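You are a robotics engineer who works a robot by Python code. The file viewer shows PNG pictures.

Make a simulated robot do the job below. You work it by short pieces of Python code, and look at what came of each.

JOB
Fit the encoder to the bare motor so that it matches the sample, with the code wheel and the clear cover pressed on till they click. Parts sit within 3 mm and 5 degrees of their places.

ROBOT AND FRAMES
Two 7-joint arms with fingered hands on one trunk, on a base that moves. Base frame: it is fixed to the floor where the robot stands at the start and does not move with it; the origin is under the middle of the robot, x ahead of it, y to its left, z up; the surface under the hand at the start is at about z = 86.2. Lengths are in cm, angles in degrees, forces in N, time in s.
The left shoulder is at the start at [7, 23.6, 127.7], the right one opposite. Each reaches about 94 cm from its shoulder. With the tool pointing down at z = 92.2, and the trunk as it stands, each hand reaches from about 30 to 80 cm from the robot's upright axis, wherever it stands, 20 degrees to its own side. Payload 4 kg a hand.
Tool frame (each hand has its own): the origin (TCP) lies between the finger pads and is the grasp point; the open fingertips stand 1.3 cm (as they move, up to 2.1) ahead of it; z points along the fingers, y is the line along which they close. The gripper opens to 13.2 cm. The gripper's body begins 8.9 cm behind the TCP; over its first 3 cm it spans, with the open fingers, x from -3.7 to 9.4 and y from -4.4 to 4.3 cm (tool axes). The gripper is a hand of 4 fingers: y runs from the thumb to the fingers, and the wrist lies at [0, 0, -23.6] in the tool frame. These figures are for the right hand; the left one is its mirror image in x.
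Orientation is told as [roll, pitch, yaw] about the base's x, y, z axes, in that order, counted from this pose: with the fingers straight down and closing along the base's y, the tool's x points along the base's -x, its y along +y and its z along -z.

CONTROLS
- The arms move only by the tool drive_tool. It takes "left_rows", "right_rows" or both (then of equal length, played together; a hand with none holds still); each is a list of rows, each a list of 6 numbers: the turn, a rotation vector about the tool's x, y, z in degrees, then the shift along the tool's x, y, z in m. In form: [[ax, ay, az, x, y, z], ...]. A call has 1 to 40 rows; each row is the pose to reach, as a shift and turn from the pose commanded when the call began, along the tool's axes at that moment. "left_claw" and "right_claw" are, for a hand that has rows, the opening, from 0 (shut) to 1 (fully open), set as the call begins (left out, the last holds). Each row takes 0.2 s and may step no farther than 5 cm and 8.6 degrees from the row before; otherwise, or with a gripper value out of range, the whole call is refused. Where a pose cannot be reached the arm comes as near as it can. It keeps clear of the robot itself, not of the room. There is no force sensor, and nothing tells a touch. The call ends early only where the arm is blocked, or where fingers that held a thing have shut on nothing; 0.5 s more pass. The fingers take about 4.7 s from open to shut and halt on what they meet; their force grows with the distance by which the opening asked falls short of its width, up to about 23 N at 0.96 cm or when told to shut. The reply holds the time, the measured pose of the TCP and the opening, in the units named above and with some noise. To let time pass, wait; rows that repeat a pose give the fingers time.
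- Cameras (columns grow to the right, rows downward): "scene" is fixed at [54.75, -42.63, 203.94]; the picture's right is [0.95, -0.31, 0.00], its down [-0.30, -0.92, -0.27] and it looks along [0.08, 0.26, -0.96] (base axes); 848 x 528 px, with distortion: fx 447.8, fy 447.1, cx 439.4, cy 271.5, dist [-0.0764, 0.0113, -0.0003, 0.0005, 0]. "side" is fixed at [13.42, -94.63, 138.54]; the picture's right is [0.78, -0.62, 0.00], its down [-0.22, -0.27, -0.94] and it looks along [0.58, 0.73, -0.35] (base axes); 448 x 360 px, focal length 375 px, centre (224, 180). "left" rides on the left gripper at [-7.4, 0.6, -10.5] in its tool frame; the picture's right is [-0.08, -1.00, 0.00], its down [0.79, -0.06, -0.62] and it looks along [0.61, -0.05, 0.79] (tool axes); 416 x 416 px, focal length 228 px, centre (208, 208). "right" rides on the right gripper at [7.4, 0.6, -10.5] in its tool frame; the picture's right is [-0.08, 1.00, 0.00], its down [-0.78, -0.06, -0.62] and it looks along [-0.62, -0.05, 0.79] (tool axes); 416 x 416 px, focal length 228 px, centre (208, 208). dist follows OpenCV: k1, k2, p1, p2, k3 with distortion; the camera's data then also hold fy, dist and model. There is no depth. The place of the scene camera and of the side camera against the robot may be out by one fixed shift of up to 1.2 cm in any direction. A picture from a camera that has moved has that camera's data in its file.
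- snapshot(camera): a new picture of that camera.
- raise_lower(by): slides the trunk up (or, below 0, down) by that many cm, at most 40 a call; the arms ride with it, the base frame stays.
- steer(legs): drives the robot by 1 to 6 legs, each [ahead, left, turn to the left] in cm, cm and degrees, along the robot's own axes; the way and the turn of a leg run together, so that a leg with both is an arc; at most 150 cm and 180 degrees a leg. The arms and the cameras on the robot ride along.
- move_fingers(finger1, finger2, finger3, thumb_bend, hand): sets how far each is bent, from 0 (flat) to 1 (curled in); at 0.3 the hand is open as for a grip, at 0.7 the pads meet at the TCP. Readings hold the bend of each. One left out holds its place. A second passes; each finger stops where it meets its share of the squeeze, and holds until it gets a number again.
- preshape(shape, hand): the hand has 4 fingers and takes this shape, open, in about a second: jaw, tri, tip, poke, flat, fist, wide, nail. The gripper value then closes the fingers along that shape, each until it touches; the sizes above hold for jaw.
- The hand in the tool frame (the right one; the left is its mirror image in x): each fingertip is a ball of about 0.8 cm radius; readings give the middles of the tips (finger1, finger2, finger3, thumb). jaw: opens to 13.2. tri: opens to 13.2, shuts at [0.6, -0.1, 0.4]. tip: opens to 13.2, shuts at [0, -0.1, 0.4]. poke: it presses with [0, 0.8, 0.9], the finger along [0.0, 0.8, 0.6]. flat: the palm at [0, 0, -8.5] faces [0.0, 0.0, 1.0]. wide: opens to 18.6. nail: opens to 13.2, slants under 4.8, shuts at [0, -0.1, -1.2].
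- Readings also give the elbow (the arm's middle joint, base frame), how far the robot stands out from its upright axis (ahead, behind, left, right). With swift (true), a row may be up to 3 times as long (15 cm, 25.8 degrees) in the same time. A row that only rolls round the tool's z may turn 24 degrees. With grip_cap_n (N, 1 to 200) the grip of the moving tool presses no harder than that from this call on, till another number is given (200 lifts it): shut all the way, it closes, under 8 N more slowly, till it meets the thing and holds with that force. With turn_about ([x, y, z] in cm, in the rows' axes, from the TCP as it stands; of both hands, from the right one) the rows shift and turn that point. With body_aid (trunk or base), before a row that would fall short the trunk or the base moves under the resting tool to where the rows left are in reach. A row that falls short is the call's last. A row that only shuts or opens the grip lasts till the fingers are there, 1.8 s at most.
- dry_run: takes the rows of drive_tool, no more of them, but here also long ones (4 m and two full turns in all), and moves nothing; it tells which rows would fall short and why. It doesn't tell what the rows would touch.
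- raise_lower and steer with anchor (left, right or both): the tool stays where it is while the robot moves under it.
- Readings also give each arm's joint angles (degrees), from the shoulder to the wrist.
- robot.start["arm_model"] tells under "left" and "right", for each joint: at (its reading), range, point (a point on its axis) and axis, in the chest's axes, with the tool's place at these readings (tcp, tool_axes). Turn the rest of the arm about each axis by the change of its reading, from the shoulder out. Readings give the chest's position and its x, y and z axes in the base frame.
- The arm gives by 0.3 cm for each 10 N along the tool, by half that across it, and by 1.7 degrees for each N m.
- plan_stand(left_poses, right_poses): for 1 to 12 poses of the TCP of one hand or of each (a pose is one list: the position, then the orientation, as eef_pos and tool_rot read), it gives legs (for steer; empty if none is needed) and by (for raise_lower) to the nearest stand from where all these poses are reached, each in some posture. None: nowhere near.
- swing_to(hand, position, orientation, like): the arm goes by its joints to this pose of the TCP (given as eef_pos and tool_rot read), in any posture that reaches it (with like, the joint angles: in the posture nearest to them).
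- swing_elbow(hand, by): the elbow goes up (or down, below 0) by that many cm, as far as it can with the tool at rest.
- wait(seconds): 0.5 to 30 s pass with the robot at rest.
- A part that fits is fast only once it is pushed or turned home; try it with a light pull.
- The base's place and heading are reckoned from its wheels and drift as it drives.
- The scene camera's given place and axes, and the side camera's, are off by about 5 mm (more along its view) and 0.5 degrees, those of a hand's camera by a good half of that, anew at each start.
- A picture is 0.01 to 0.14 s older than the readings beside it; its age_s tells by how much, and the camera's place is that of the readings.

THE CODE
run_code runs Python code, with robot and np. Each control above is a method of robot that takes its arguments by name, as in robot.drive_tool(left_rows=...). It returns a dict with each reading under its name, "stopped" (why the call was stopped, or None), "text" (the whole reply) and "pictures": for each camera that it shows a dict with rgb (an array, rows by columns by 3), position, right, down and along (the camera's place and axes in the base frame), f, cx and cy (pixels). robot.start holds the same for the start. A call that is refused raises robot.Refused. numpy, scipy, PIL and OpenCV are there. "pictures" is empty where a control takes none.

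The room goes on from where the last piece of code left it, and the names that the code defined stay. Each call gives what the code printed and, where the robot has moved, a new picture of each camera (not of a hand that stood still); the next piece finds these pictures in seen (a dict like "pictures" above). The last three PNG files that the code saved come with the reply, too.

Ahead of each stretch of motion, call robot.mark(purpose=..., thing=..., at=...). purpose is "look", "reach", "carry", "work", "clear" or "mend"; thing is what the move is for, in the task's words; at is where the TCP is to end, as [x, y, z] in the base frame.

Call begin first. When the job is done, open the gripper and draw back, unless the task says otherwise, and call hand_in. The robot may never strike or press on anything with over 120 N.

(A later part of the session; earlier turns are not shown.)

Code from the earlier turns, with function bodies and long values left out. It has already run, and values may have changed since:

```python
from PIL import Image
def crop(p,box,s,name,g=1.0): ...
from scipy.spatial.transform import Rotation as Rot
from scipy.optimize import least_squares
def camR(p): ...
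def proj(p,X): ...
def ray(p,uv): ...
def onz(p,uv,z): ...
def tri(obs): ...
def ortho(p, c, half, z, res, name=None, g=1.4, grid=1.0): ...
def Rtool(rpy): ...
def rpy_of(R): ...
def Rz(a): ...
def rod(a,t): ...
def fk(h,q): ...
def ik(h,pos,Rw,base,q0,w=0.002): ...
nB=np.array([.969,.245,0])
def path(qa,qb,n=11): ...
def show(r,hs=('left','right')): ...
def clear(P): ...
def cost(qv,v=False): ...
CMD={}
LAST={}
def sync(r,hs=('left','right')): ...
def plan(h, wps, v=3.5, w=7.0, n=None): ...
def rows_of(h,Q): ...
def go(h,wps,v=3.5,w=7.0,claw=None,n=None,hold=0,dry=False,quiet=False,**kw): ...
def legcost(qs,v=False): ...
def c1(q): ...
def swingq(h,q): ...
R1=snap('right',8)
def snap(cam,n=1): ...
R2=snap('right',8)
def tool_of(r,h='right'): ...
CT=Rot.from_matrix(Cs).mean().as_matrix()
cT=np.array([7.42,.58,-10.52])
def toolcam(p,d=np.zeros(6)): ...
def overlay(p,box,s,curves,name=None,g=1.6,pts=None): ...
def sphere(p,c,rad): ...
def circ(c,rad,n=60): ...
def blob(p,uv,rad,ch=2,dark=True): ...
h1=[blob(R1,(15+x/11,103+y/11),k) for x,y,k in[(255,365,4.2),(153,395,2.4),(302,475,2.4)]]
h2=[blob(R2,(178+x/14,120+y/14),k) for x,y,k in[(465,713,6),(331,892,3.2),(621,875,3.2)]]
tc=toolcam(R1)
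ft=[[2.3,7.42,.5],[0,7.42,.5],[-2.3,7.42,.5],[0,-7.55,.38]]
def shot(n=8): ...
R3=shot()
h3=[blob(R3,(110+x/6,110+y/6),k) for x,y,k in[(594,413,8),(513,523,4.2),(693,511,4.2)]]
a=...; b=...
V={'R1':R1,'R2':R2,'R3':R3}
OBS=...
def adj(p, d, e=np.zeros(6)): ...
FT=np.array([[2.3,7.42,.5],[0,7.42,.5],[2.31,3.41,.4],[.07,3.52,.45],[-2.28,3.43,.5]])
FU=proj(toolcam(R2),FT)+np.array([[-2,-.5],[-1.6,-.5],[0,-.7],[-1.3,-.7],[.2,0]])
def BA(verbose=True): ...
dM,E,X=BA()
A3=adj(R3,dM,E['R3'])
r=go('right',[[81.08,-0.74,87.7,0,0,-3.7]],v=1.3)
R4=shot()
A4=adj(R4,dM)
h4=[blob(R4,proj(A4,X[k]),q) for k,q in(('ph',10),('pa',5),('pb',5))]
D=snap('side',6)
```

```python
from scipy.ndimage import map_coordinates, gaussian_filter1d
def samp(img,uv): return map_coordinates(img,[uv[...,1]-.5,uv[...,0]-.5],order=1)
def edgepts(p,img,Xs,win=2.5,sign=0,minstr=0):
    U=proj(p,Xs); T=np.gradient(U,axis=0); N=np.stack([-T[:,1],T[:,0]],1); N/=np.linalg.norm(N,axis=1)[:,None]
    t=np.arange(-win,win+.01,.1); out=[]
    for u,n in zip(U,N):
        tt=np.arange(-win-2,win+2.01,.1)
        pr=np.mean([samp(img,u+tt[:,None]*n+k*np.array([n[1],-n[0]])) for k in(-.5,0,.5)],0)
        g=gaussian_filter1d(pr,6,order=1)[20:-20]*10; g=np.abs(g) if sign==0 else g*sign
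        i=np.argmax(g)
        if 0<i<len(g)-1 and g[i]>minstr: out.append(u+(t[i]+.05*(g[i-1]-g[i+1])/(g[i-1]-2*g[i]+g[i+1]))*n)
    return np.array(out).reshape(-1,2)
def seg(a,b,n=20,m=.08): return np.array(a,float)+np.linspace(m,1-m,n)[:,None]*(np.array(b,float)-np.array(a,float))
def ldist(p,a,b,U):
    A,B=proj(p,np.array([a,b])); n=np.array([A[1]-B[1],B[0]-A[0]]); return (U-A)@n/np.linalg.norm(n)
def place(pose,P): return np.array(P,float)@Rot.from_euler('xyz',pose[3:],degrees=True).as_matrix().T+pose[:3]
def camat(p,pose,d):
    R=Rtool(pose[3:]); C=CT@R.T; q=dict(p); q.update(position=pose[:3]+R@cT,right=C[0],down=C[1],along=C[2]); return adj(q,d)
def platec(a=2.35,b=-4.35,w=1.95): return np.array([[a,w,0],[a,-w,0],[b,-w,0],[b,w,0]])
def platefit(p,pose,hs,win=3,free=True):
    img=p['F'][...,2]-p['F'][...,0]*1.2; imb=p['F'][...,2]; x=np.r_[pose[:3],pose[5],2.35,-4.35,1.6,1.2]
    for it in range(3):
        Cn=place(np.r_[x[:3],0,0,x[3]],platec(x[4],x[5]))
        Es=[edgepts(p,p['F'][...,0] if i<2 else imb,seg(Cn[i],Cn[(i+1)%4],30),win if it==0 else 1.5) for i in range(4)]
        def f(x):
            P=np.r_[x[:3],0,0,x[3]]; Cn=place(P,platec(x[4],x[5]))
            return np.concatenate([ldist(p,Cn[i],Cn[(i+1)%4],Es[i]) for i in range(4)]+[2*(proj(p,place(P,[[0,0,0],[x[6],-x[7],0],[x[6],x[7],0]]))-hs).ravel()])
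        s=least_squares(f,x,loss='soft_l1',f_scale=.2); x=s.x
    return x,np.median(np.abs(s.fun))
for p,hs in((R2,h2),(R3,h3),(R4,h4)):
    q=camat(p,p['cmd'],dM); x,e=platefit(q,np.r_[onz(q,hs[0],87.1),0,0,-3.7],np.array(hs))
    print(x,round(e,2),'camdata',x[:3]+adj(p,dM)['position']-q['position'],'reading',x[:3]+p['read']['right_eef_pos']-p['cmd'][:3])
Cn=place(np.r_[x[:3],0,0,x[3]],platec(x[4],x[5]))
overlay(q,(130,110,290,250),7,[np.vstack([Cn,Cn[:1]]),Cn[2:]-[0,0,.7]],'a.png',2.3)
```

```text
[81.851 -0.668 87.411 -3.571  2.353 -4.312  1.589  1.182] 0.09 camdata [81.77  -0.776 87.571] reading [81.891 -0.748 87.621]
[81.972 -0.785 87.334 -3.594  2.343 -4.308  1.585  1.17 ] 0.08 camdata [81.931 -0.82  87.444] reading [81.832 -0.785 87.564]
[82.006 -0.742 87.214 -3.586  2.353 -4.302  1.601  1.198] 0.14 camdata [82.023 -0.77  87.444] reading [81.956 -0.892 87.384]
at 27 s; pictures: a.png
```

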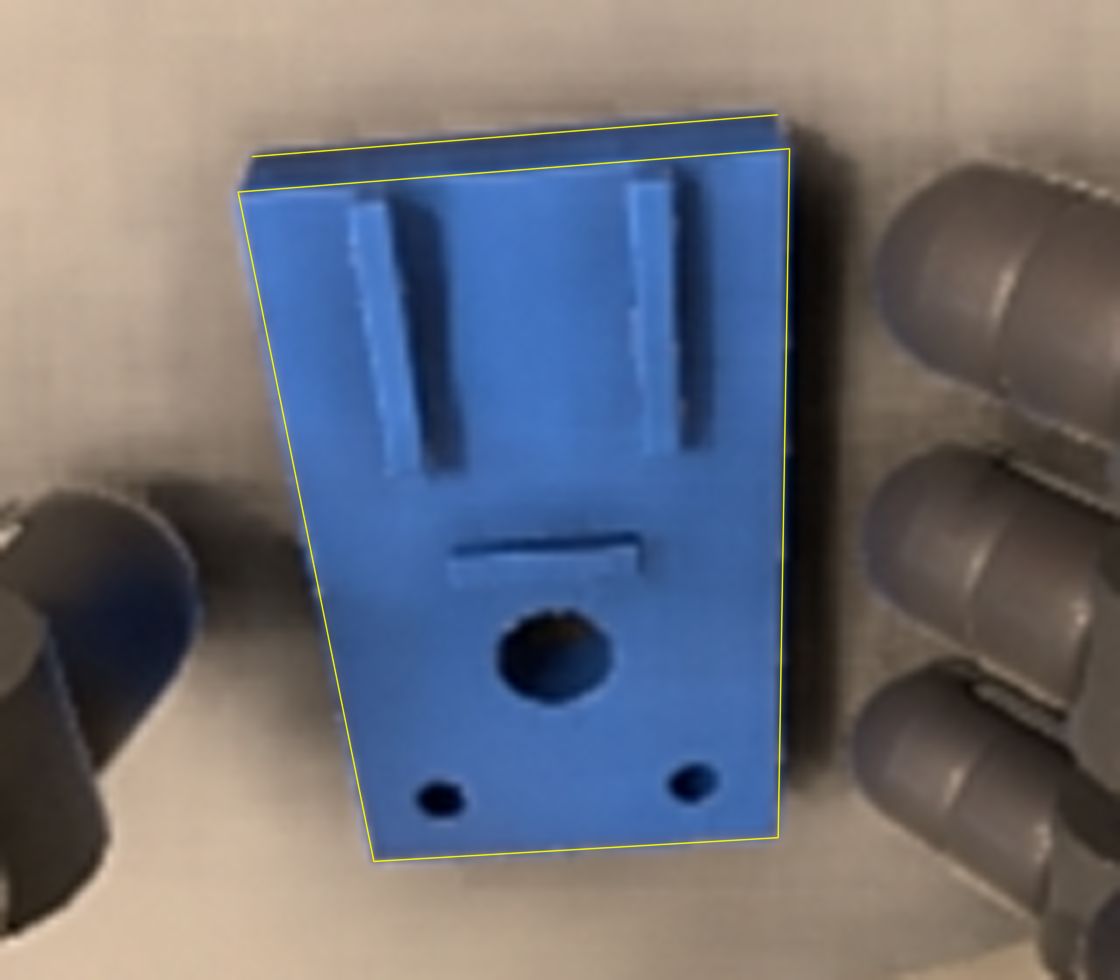

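```python
r=go('right',[[81.15,-0.74,87.52,0,0,-3.6]],claw=0,hold=3,grip_cap_n=12)
R5=shot(); crop(R5,(110,110,310,260),6,'b.png',2.3)
```

```text
stopped None t 28.0 base [12.15, 2.19, 39.6] chest [12.36, 2.18, 141.7]
right ('eef_pos', [81.14, -0.76, 87.6]) ('tool_rot', [0.2, -0.2, -3.6]) ('opening', 3.63) ('shape', 'jaw') ('bend', [0.59, 0.59, 0.59, 0.58]) ('fingertips', [[2.36, 2.48, 0.55], [0.06, 2.48, 0.49], [-2.29, 2.56, 0.48], [-0.05, -2.76, 0.36]]) ('joint angles', [83.2, 53.6, -125.4, 75.2, -49.0, 5.6, 68.3]) ('elbow', [66.71, -17.8, 137.18])
cmd [81.15 -0.74 87.52  0.    0.   -3.6 ] off [-0.01 -0.02  0.08]
tool by camera data [81.014 -0.719 87.835  0.238 -0.059 -3.501] minus cmd [-0.136  0.021  0.315]
at 28 s; pictures: scene, right, side, b.png
```

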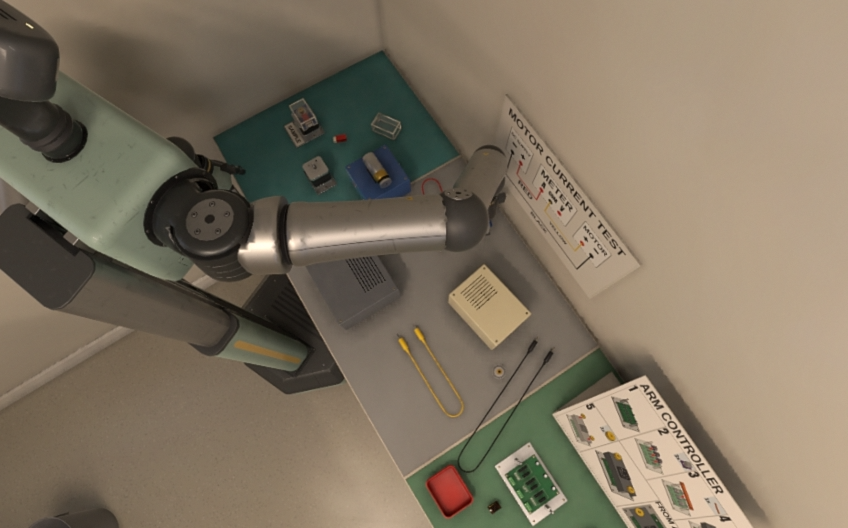

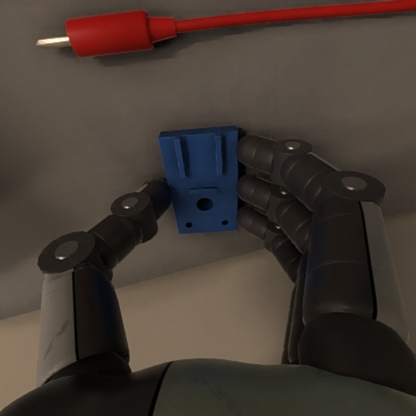

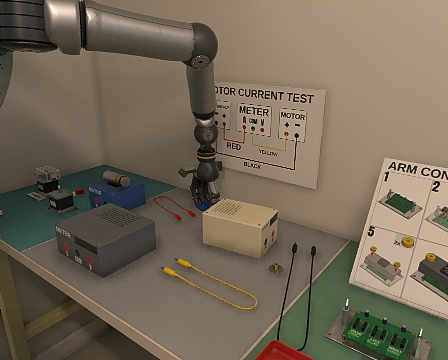

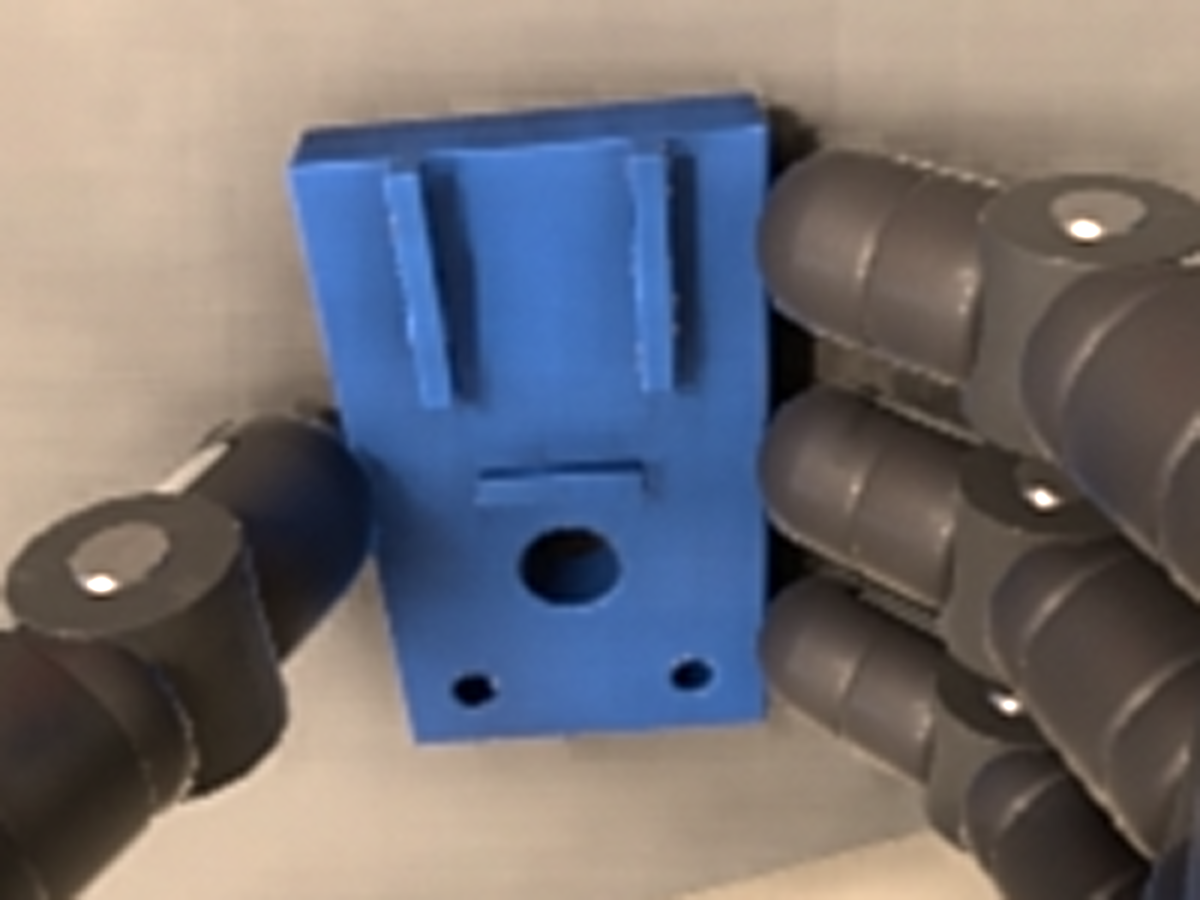

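```python
robot.mark(purpose='carry',thing='encoder base plate',at=[42.2,24.7,93.6])
r=go('right',[[80.9,-0.74,91,0,0,-3.6]],v=1.2)
R6=shot(); crop(R6,(110,110,310,260),6,'b.png',2.3)
go('right',[[73,2,100,0,0,10],[58,9,104,0,0,55],[44.3,16.5,100,0,0,104.5]],dry=True)
```

```text
stopped None t 29.5 base [12.15, 2.18, 39.6] chest [12.36, 2.16, 141.7]
right ('eef_pos', [80.75, -0.89, 91.27]) ('tool_rot', [0.2, -0.2, -3.6]) ('opening', 2.8) ('shape', 'jaw') ('bend', [0.62, 0.62, 0.62, 0.62]) ('fingertips', [[2.25, 2.14, 0.59], [0.01, 2.08, 0.48], [-2.32, 2.09, 0.57], [-0.07, -2.2, 0.37]]) ('joint angles', [87.6, 57.0, -124.2, 80.6, -53.7, 4.1, 68.7]) ('elbow', [66.12, -19.65, 139.28])
cmd [80.9  -0.74 91.    0.    0.   -3.6 ] off [-0.15 -0.15  0.27]
tool by camera data [80.58  -0.768 91.329  0.082 -0.002 -3.583] minus cmd [-0.32  -0.028  0.329]
19 every row is in reach
right fingertips at the last pose, as now bent (base frame): [[42.7, 13.6, 99.6], [42.2, 15.9, 99.6], [41.6, 18.1, 99.6], [46.3, 16.9, 99.8]]
at 29 s; pictures: scene, right, side, b.png
```

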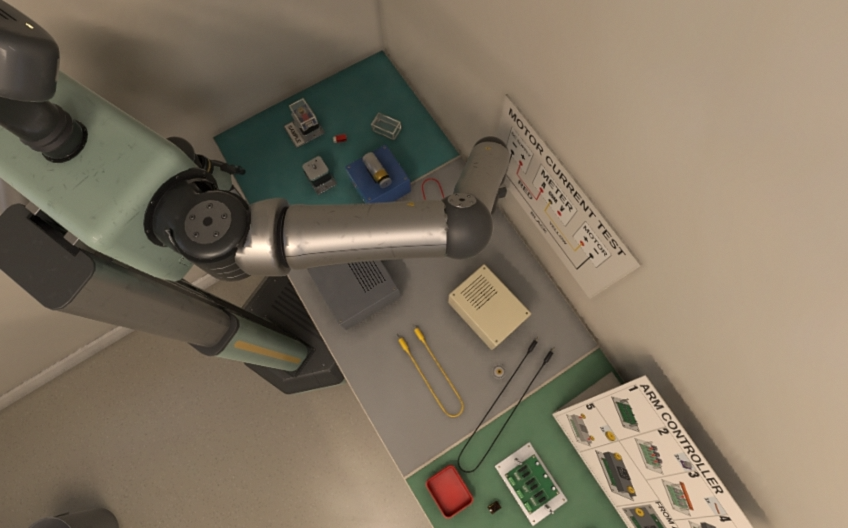

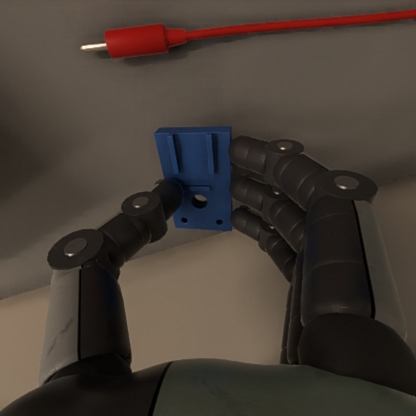

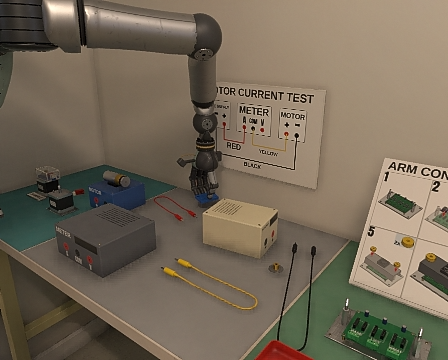

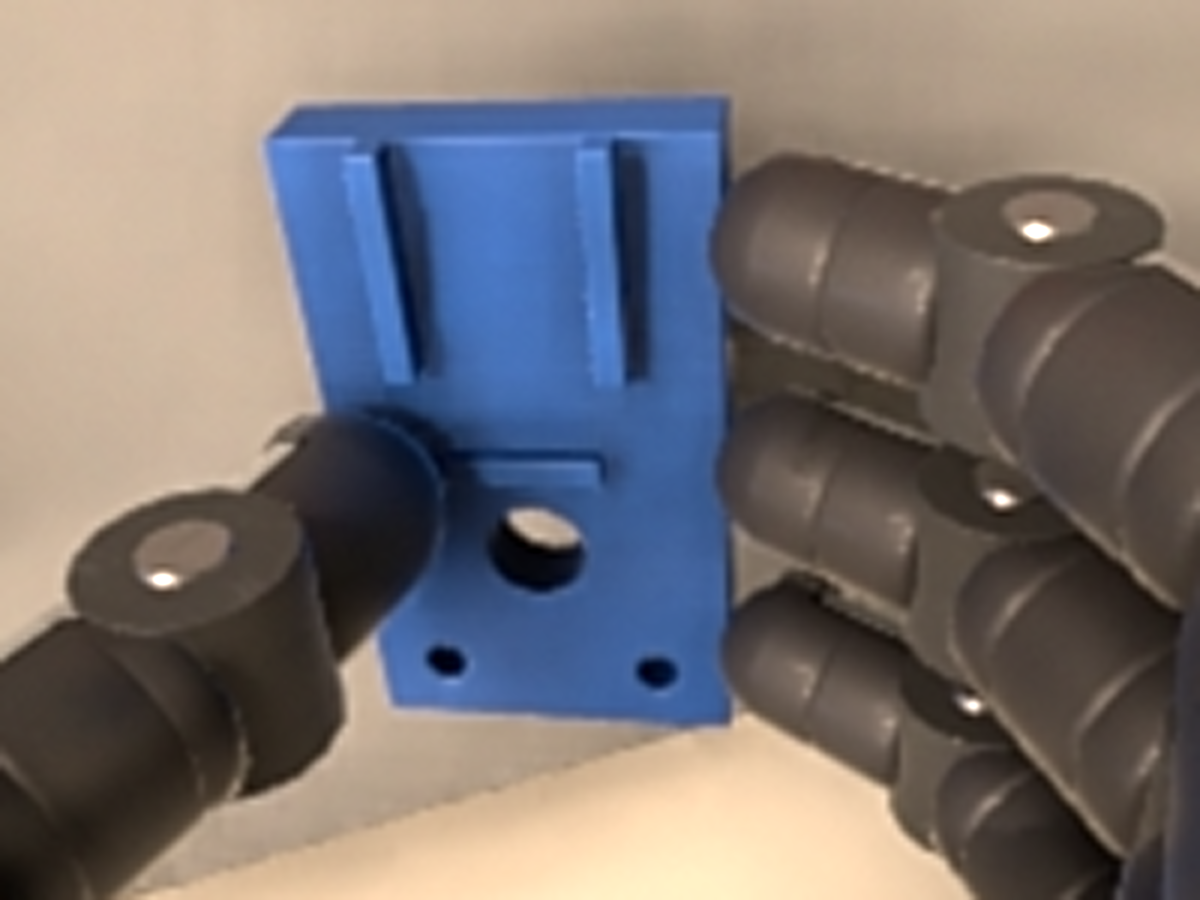

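```python
PA,PB,PW,PT=2.41,-4.41,2.0,.72
PH=np.array([[0,0,0],[1.635,-1.215,0],[1.635,1.215,0]]); PC=platec(PA,PB,PW)
def pnp(p,P,U,x0,free=(0,1,2,3,4,5),w=None):
    x0=np.array(x0,float); free=list(free)
    def full(y): x=x0.copy(); x[free]=y; return x
    s=least_squares(lambda y:((proj(p,place(full(y),P))-U)*(1 if w is None else np.array(w)[:,None])).ravel(),x0[free]); return full(s.x),np.abs(s.fun).max()
U5=110+np.array([(570,566),(474,690),(692,675),(765,718),(417,742),(292,166),(768,124)])/6
U6=110+np.array([(538,548),(446,661),(657,673),(726,724),(393,705),(268,139),(720,131)])/6
U4=110+np.array([(595,563),(497,685),(714,670),(787,716),(441,738),(328,166),(796,127)])/6
for p,U in((R4,U4),(R5,U5),(R6,U6)):
    x,e=pnp(camat(p,p['cmd'],dM),np.vstack([PH,PC]),U,[82.2,-.8,87,0,0,-3.6]); print(x,e,place(x,PC-[0,0,PT])[:,2])
a=crop(R4,(30,10,190,65),6,None,2); b=crop(R5,(30,10,190,65),6,None,2); Image.fromarray(np.vstack([a,b])).save('a.png')
```

```text
[82.257 -0.78  86.868 -0.779 -0.372 -3.793] 0.3757615018205911 [86.136 86.191 86.146 86.092]
[82.212 -1.024 86.847 -1.16  -0.047 -3.655] 0.305824452096374 [86.088 86.169 86.164 86.083]
[81.973 -1.405 89.965  9.353 -0.708 -3.799] 0.3836938941356891 [89.609 88.959 88.875 89.525]
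at 29 s; pictures: a.png
```

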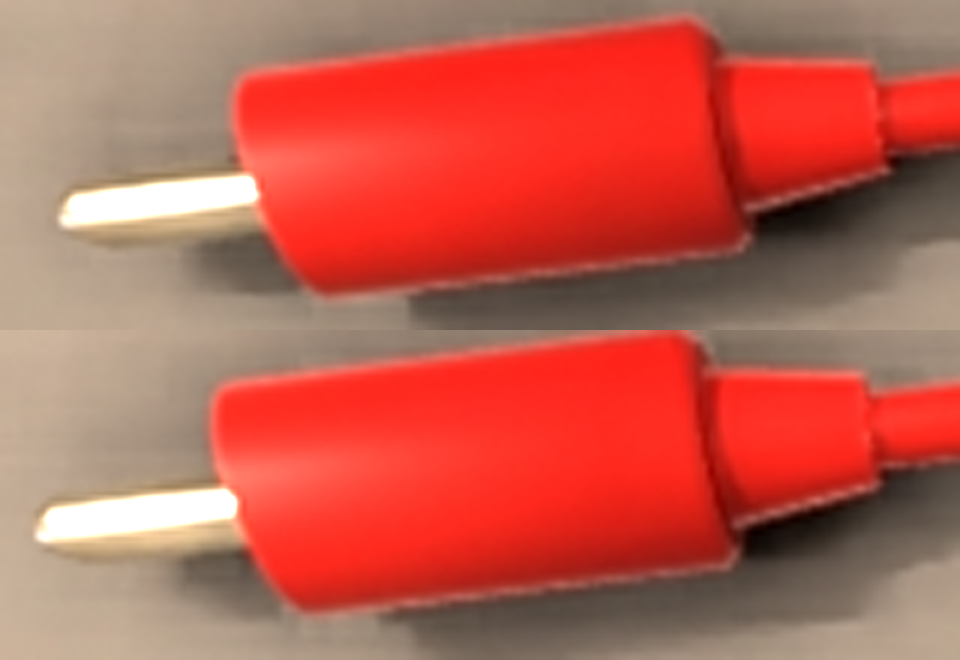

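```python
q=camat(R3,R3['cmd'],dM); print('wall',[onz(q,u,86.15)@nB for u in [(0,300),(132,259.5),(240,227.5)]])
robot.mark(purpose='mend',thing='encoder base plate',at=[80.6,-0.74,88.25])
r=go('right',[[80.6,-0.74,88.2,0,0,-3.6]],v=1.1,quiet=True)
r=go('right',[[80.6,-0.9,88.2,0,0,-3.6]],claw=0.42,hold=2)
R7=shot(); crop(R7,(110,110,310,260),6,'b.png',2.3)
```

```text
wall [np.float64(86.40852079138563), np.float64(86.01780276714523), np.float64(85.92381936619229)]
cmd [80.6  -0.74 88.2   0.    0.   -3.6 ] off [-0.18  0.08  0.08]
stopped None t 31.8 base [12.15, 2.19, 39.6] chest [12.35, 2.18, 141.7]
right ('eef_pos', [80.43, -1.12, 88.37]) ('tool_rot', [0.2, -0.2, -3.6]) ('opening', 4.15) ('shape', 'jaw') ('bend', [0.58, 0.58, 0.58, 0.57]) ('fingertips', [[2.28, 2.81, 0.47], [-0.01, 2.79, 0.52], [-2.35, 2.82, 0.53], [-0.02, -2.95, 0.36]]) ('joint angles', [83.5, 55.3, -124.0, 77.7, -50.4, 4.0, 68.3]) ('elbow', [66.34, -18.61, 137.53])
cmd [80.6 -0.9 88.2  0.   0.  -3.6] off [-0.17 -0.22  0.17]
tool by camera data [80.484 -1.045 88.378  0.154  0.092 -3.594] minus cmd [-0.116 -0.145  0.178]
at 32 s; pictures: scene, right, side, b.png
```

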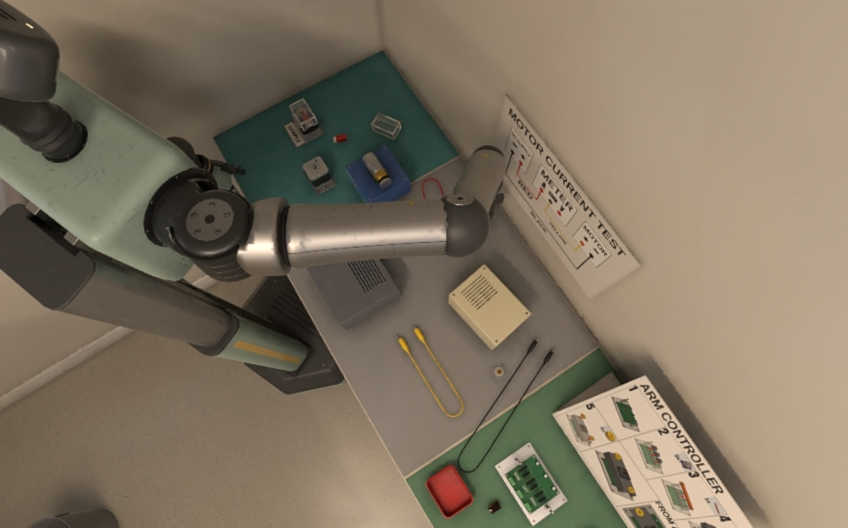

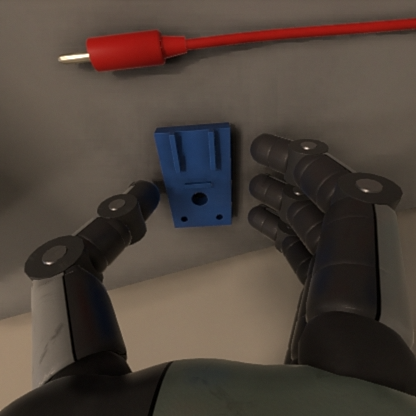

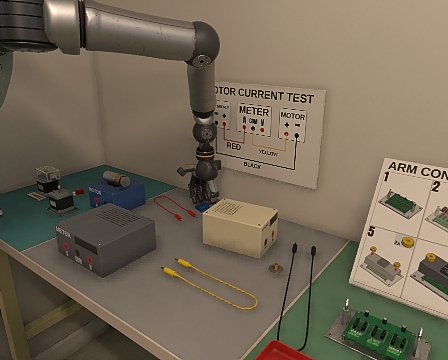

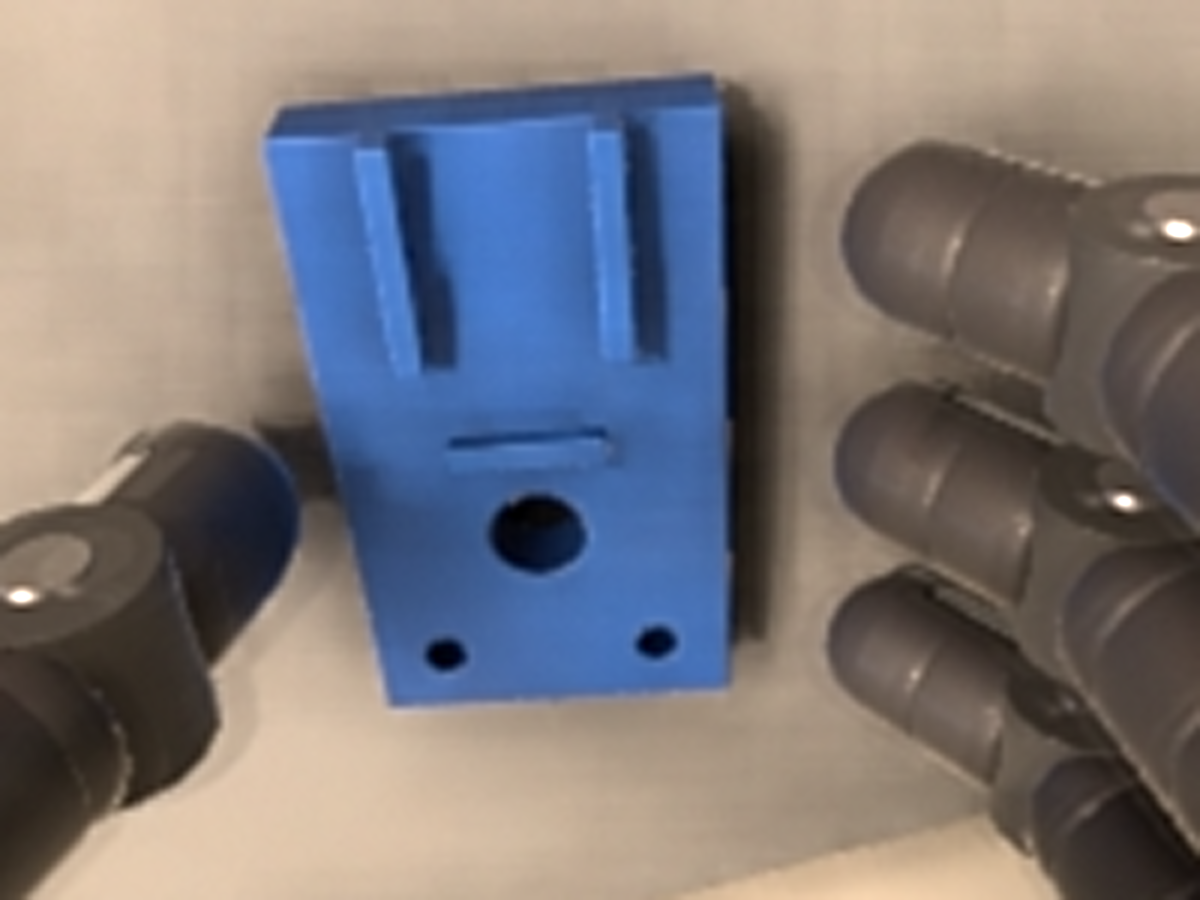

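```python
U7=110+np.array([(538,533),(446,654),(656,642),(729,687),(389,706),(266,141),(720,104)])/6
x7,e=pnp(camat(R7,R7['cmd'],dM),np.vstack([PH,PC]),U7,[82.2,-.8,87,0,0,-3.6]); print(x7,e); pc=place(x7,[-1,0,0]); print(pc)
r=go('right',[[pc[0],pc[1]+.08,88.8,0,0,x7[5]]],quiet=True)
r=robot.preshape(shape='nail',hand='right'); show(r,('right',))
r=go('right',[CMD['right']],claw=4.75/13.2)
R8=shot(); crop(R8,(110,110,310,260),6,'b.png',2.3)
```

```text
[81.651 -1.548 86.898 -0.375 -0.339 -3.868] 0.3225917289763345
[80.653 -1.48  86.892]
cmd [80.653 -1.4   88.8    0.     0.    -3.868] off [-0.113 -0.04   0.15 ]
stopped None t 33.5 base [12.15, 2.18, 39.6] chest [12.36, 2.17, 141.7]
right ('eef_pos', [80.56, -1.48, 89.0]) ('tool_rot', [0.2, 0.0, -4.2]) ('opening', 13.11) ('shape', 'nail') ('bend', [0.08, 0.31, 0.08, 0.32]) ('fingertips', [[2.29, 9.7, -0.83], [0.03, 7.29, 0.6], [-2.35, 9.61, -0.67], [-0.03, -7.33, 0.51]]) ('joint angles', [84.2, 56.4, -123.8, 78.5, -51.1, 4.0, 68.3]) ('elbow', [66.42, -19.35, 137.57])
stopped None t 36.2 base [12.15, 2.18, 39.6] chest [12.36, 2.17, 141.7]
right ('eef_pos', [80.57, -1.48, 89.0]) ('tool_rot', [0.2, 0.0, -4.2]) ('opening', 4.85) ('shape', 'nail') ('bend', [0.01, 0.59, 0.01, 0.42]) ('fingertips', [[2.36, 10.18, -1.14], [0.03, 3.21, -1.15], [-2.27, 10.2, -1.11], [0.01, -3.31, -1.09]]) ('joint angles', [84.2, 56.4, -123.8, 78.4, -51.2, 4.0, 68.3]) ('elbow', [66.42, -19.35, 137.57])
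cmd [80.653 -1.4   88.8    0.     0.    -3.868] off [-0.083 -0.08   0.2  ]
tool by camera data [80.415 -1.427 89.075  0.225  0.1   -4.028] minus cmd [-0.238 -0.027  0.275]
at 36 s; pictures: scene, right, side, b.png
```

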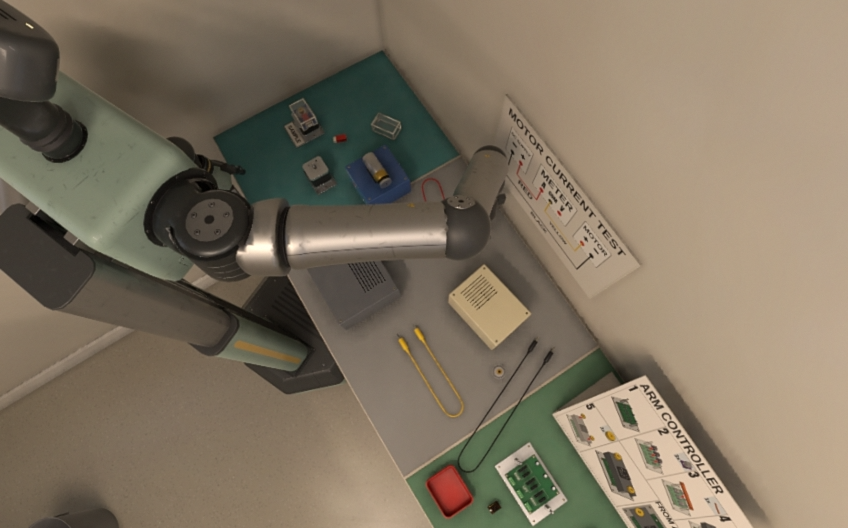

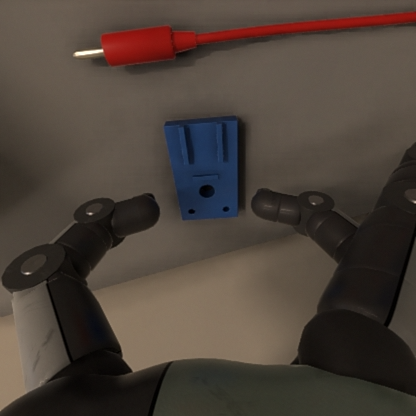

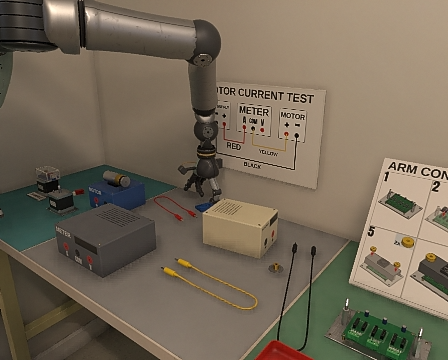

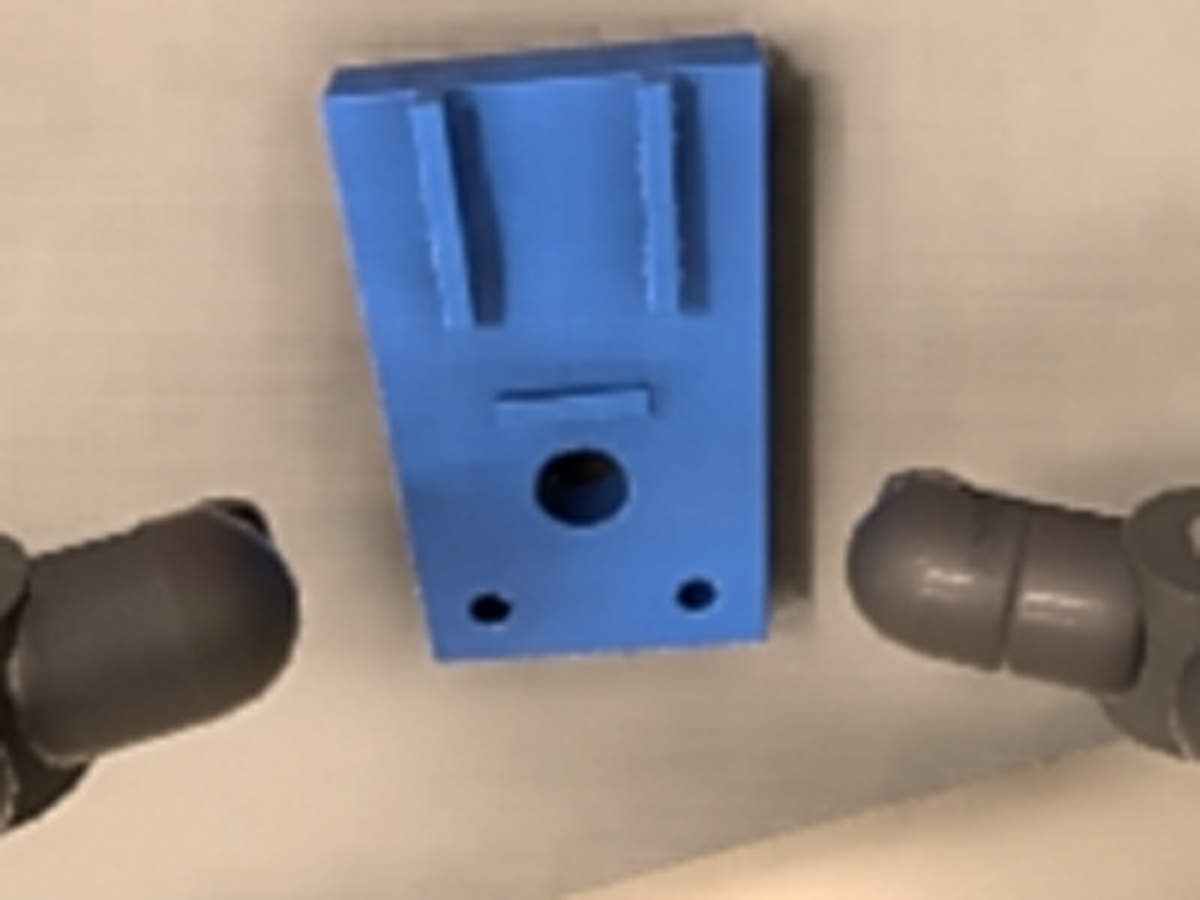

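```python
U8=110+np.array([(582,487),(490,608),(696,595),(768,638),(437,661),(324,98),(766,64)])/6
x8,e=pnp(camat(R8,R8['cmd'],dM),np.vstack([PH,PC]),U8,[82.2,-.8,87,0,0,-3.6]); print(x8,e)
def platefit(p,pose,win=3,free=(0,1,2,3,4,5),holes=(0,1,2),skip=(-2.2,.3)):
    x=np.array(pose,float); free=list(free); F=p['F']; ratio=100*np.log((F[...,2]+3)/(F[...,0]+3))
    for it in range(3):
        Cn=place(x,PC); Es=[]
        for i in range(4):
            S=seg(PC[i],PC[(i+1)%4],36,.05); Sw=place(x,S)
            keep=((S[:,0]<skip[0])|(S[:,0]>skip[1])) if i%2 else (np.abs(np.abs(S[:,1])-1.05)>(.3 if i==2 else -1))
            Es.append(edgepts(p,F.mean(2) if i in(0,1) else F[...,2],Sw[keep],win if it==0 else 1.5))
        dist=np.linalg.norm(x[:3]-p['position'])
        hs=np.array([blob(p,proj(p,place(x,PH[k])),(.5 if k==0 else .23)*228/dist+1.5) for k in holes]).reshape(-1,2)
        def f(y):
            z=x.copy(); z[free]=y; Cn=place(z,PC)
            return np.concatenate([ldist(p,Cn[i],Cn[(i+1)%4],Es[i]) for i in range(4)]+[2*(proj(p,place(z,PH[list(holes)]))-hs).ravel()])
        s=least_squares(f,x[free],loss='soft_l1',f_scale=.2); x[free]=s.x
    return x,round(float(np.median(np.abs(s.fun))),2)
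for p,x in((R7,x7),(R8,x8)): print(platefit(camat(p,p['cmd'],dM),x))
robot.mark(purpose='mend',thing='encoder base plate',at=[80.65,-1.45,85.9])
r=go('right',[[80.65,-1.45,85.85,0,0,-3.8]],v=1.1)
R9=shot(); crop(R9,(110,110,310,280),6,'b.png',2.3)
print(platefit(camat(R9,R9['cmd'],dM),x8,4))
```

```text
[81.596 -1.552 86.884 -0.026  0.276 -3.686] 0.47868757434082454
(array([81.619, -1.533, 86.956, -0.399, -0.049, -3.84 ]), 0.11)
(array([81.584, -1.552, 86.909,  0.101, -0.226, -3.582]), 0.12)
stopped None t 37.5 base [12.15, 2.18, 39.6] chest [12.37, 2.18, 141.7]
right ('eef_pos', [80.61, -1.58, 86.09]) ('tool_rot', [0.2, 0.0, -4.2]) ('opening', 4.85) ('shape', 'nail') ('bend', [0.01, 0.59, 0.02, 0.42]) ('fingertips', [[2.34, 10.09, -1.09], [0.03, 3.21, -1.15], [-2.31, 10.11, -1.05], [-0.06, -3.44, -1.36]]) ('joint angles', [79.9, 54.0, -123.5, 74.2, -47.9, 4.6, 67.6]) ('elbow', [65.87, -17.7, 135.86])
cmd [80.65 -1.45 85.85  0.    0.   -3.8 ] off [-0.04 -0.13  0.24]
tool by camera data [80.652 -1.543 86.017  0.214  0.005 -4.049] minus cmd [ 0.002 -0.093  0.167]
(array([81.473, -1.55 , 86.948, -0.369,  0.209, -3.623]), 0.15)
at 38 s; pictures: scene, right, side, b.png
```

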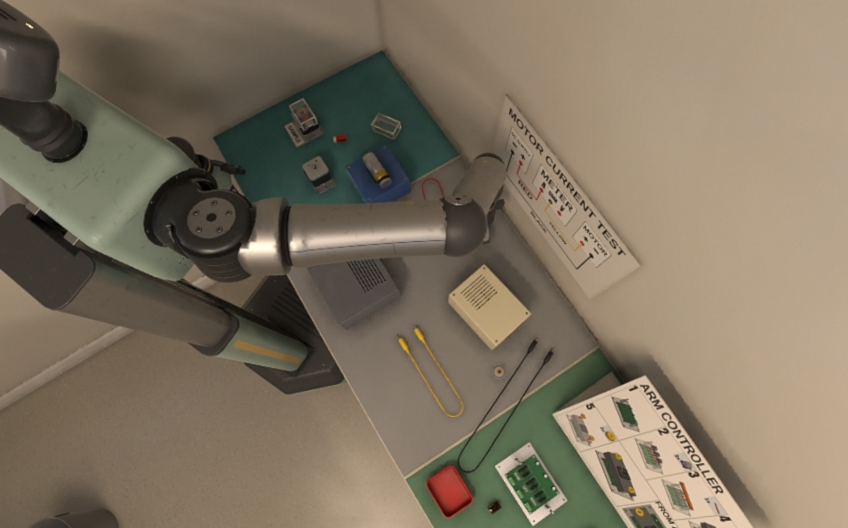

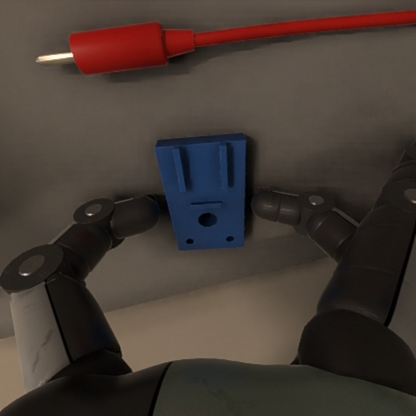

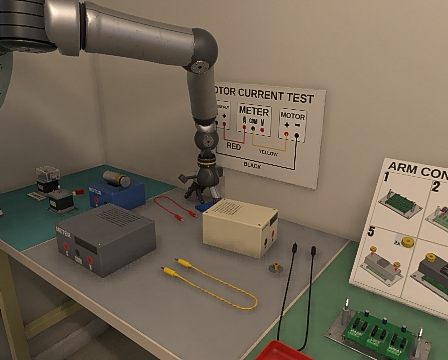

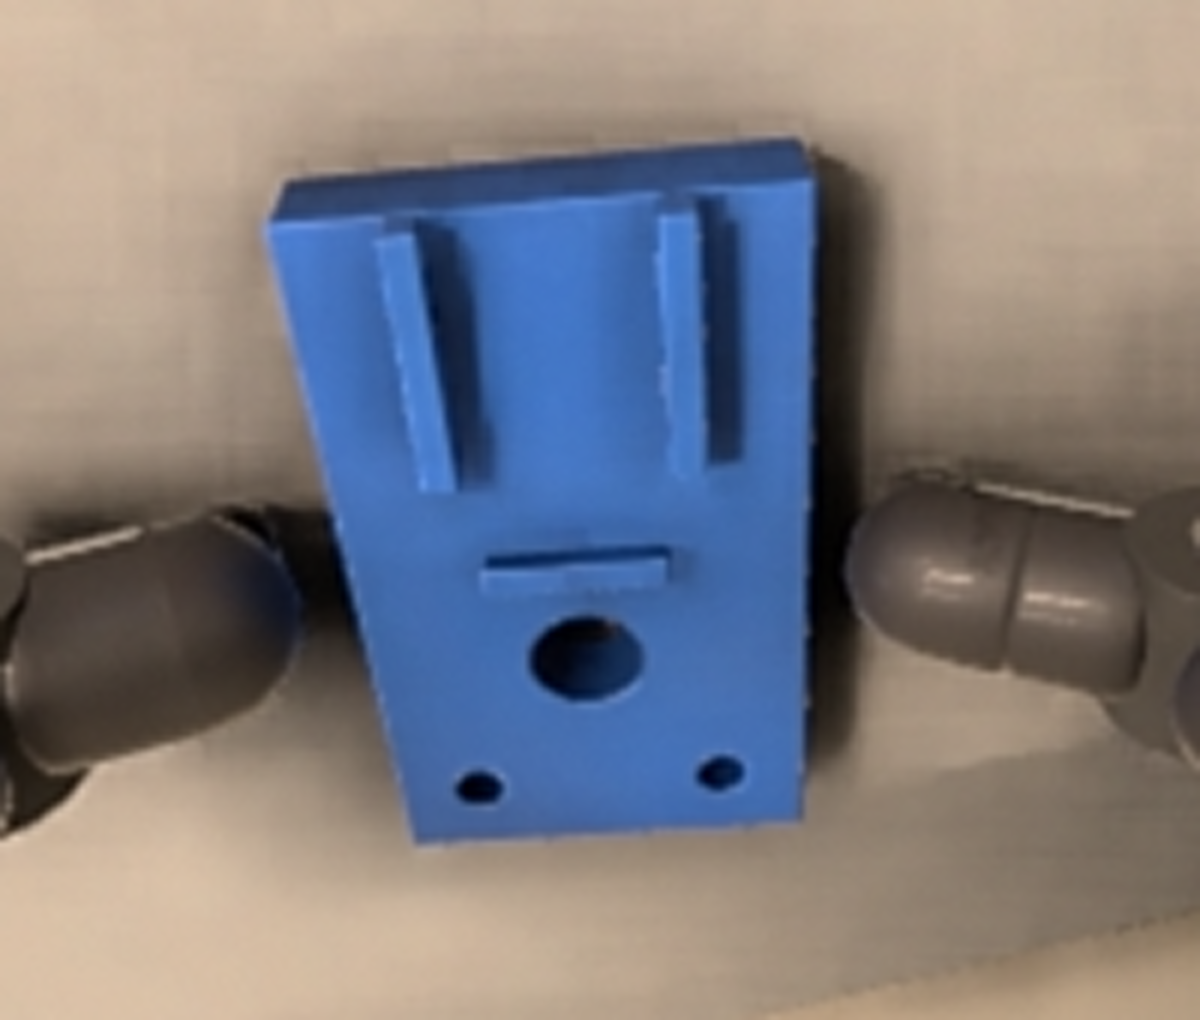

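```python
r=go('right',[[80.48,-1.44,85.75,0,0,-3.8]],quiet=True)
r=go('right',[CMD['right']],claw=0,grip_cap_n=5)
R10=shot(); a=crop(R10,(110,110,310,280),5,None,2.3); print(platefit(camat(R10,R10['cmd'],dM),x8,4))
robot.mark(purpose='carry',thing='encoder base plate',at=[42.2,24.7,92])
r=go('right',[[80.48,-1.44,88.5,0,0,-3.8]],v=.8)
R11=shot(); b=crop(R11,(110,110,310,280),5,None,2.3); print(platefit(camat(R11,R11['cmd'],dM),x8+[0,0,2.75,0,0,0],4))
Image.fromarray(np.vstack([a,b])).save('b.png')
```

```text
cmd [80.48 -1.44 85.75  0.    0.   -3.8 ] off [-0.09 -0.28  0.27]
stopped None t 39.2 base [12.15, 2.19, 39.6] chest [12.33, 2.2, 141.7]
right ('eef_pos', [80.5, -1.46, 86.07]) ('tool_rot', [0.5, 0.0, -4.0]) ('opening', 3.59) ('shape', 'nail') ('bend', [0.07, 0.64, 0.06, 0.46]) ('fingertips', [[2.31, 9.71, -0.89], [-0.06, 2.49, -1.12], [-2.25, 9.75, -0.78], [0.02, -2.94, -1.25]]) ('joint angles', [79.8, 54.2, -123.4, 74.5, -47.6, 4.5, 67.6]) ('elbow', [66.27, -17.9, 136.01])
cmd [80.48 -1.44 85.75  0.    0.   -3.8 ] off [ 0.02 -0.02  0.32]
tool by camera data [80.396 -1.387 86.084  0.558  0.006 -4.102] minus cmd [-0.084  0.053  0.334]
(array([81.372, -1.686, 86.975,  0.708,  0.182, -3.698]), 0.12)
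stopped None t 40.6 base [12.15, 2.18, 39.6] chest [12.36, 2.16, 141.7]
right ('eef_pos', [80.56, -1.62, 88.77]) ('tool_rot', [0.2, 0.0, -4.1]) ('opening', 3.54) ('shape', 'nail') ('bend', [0.21, 0.64, 0.12, 0.46]) ('fingertips', [[2.23, 8.36, 0.17], [-0.06, 2.49, -1.12], [-2.28, 9.1, -0.3], [0.03, -2.77, -1.33]]) ('joint angles', [83.1, 56.6, -122.6, 78.3, -51.4, 3.5, 67.8]) ('elbow', [66.55, -19.62, 137.58])
cmd [80.48 -1.44 88.5   0.    0.   -3.8 ] off [ 0.08 -0.18  0.27]
tool by camera data [80.399 -1.588 88.762  0.198 -0.027 -3.985] minus cmd [-0.081 -0.148  0.262]
(array([81.428, -1.655, 89.666, -0.414, -0.513, -3.726]), 0.11)
at 41 s; pictures: scene, right, side, b.png
```

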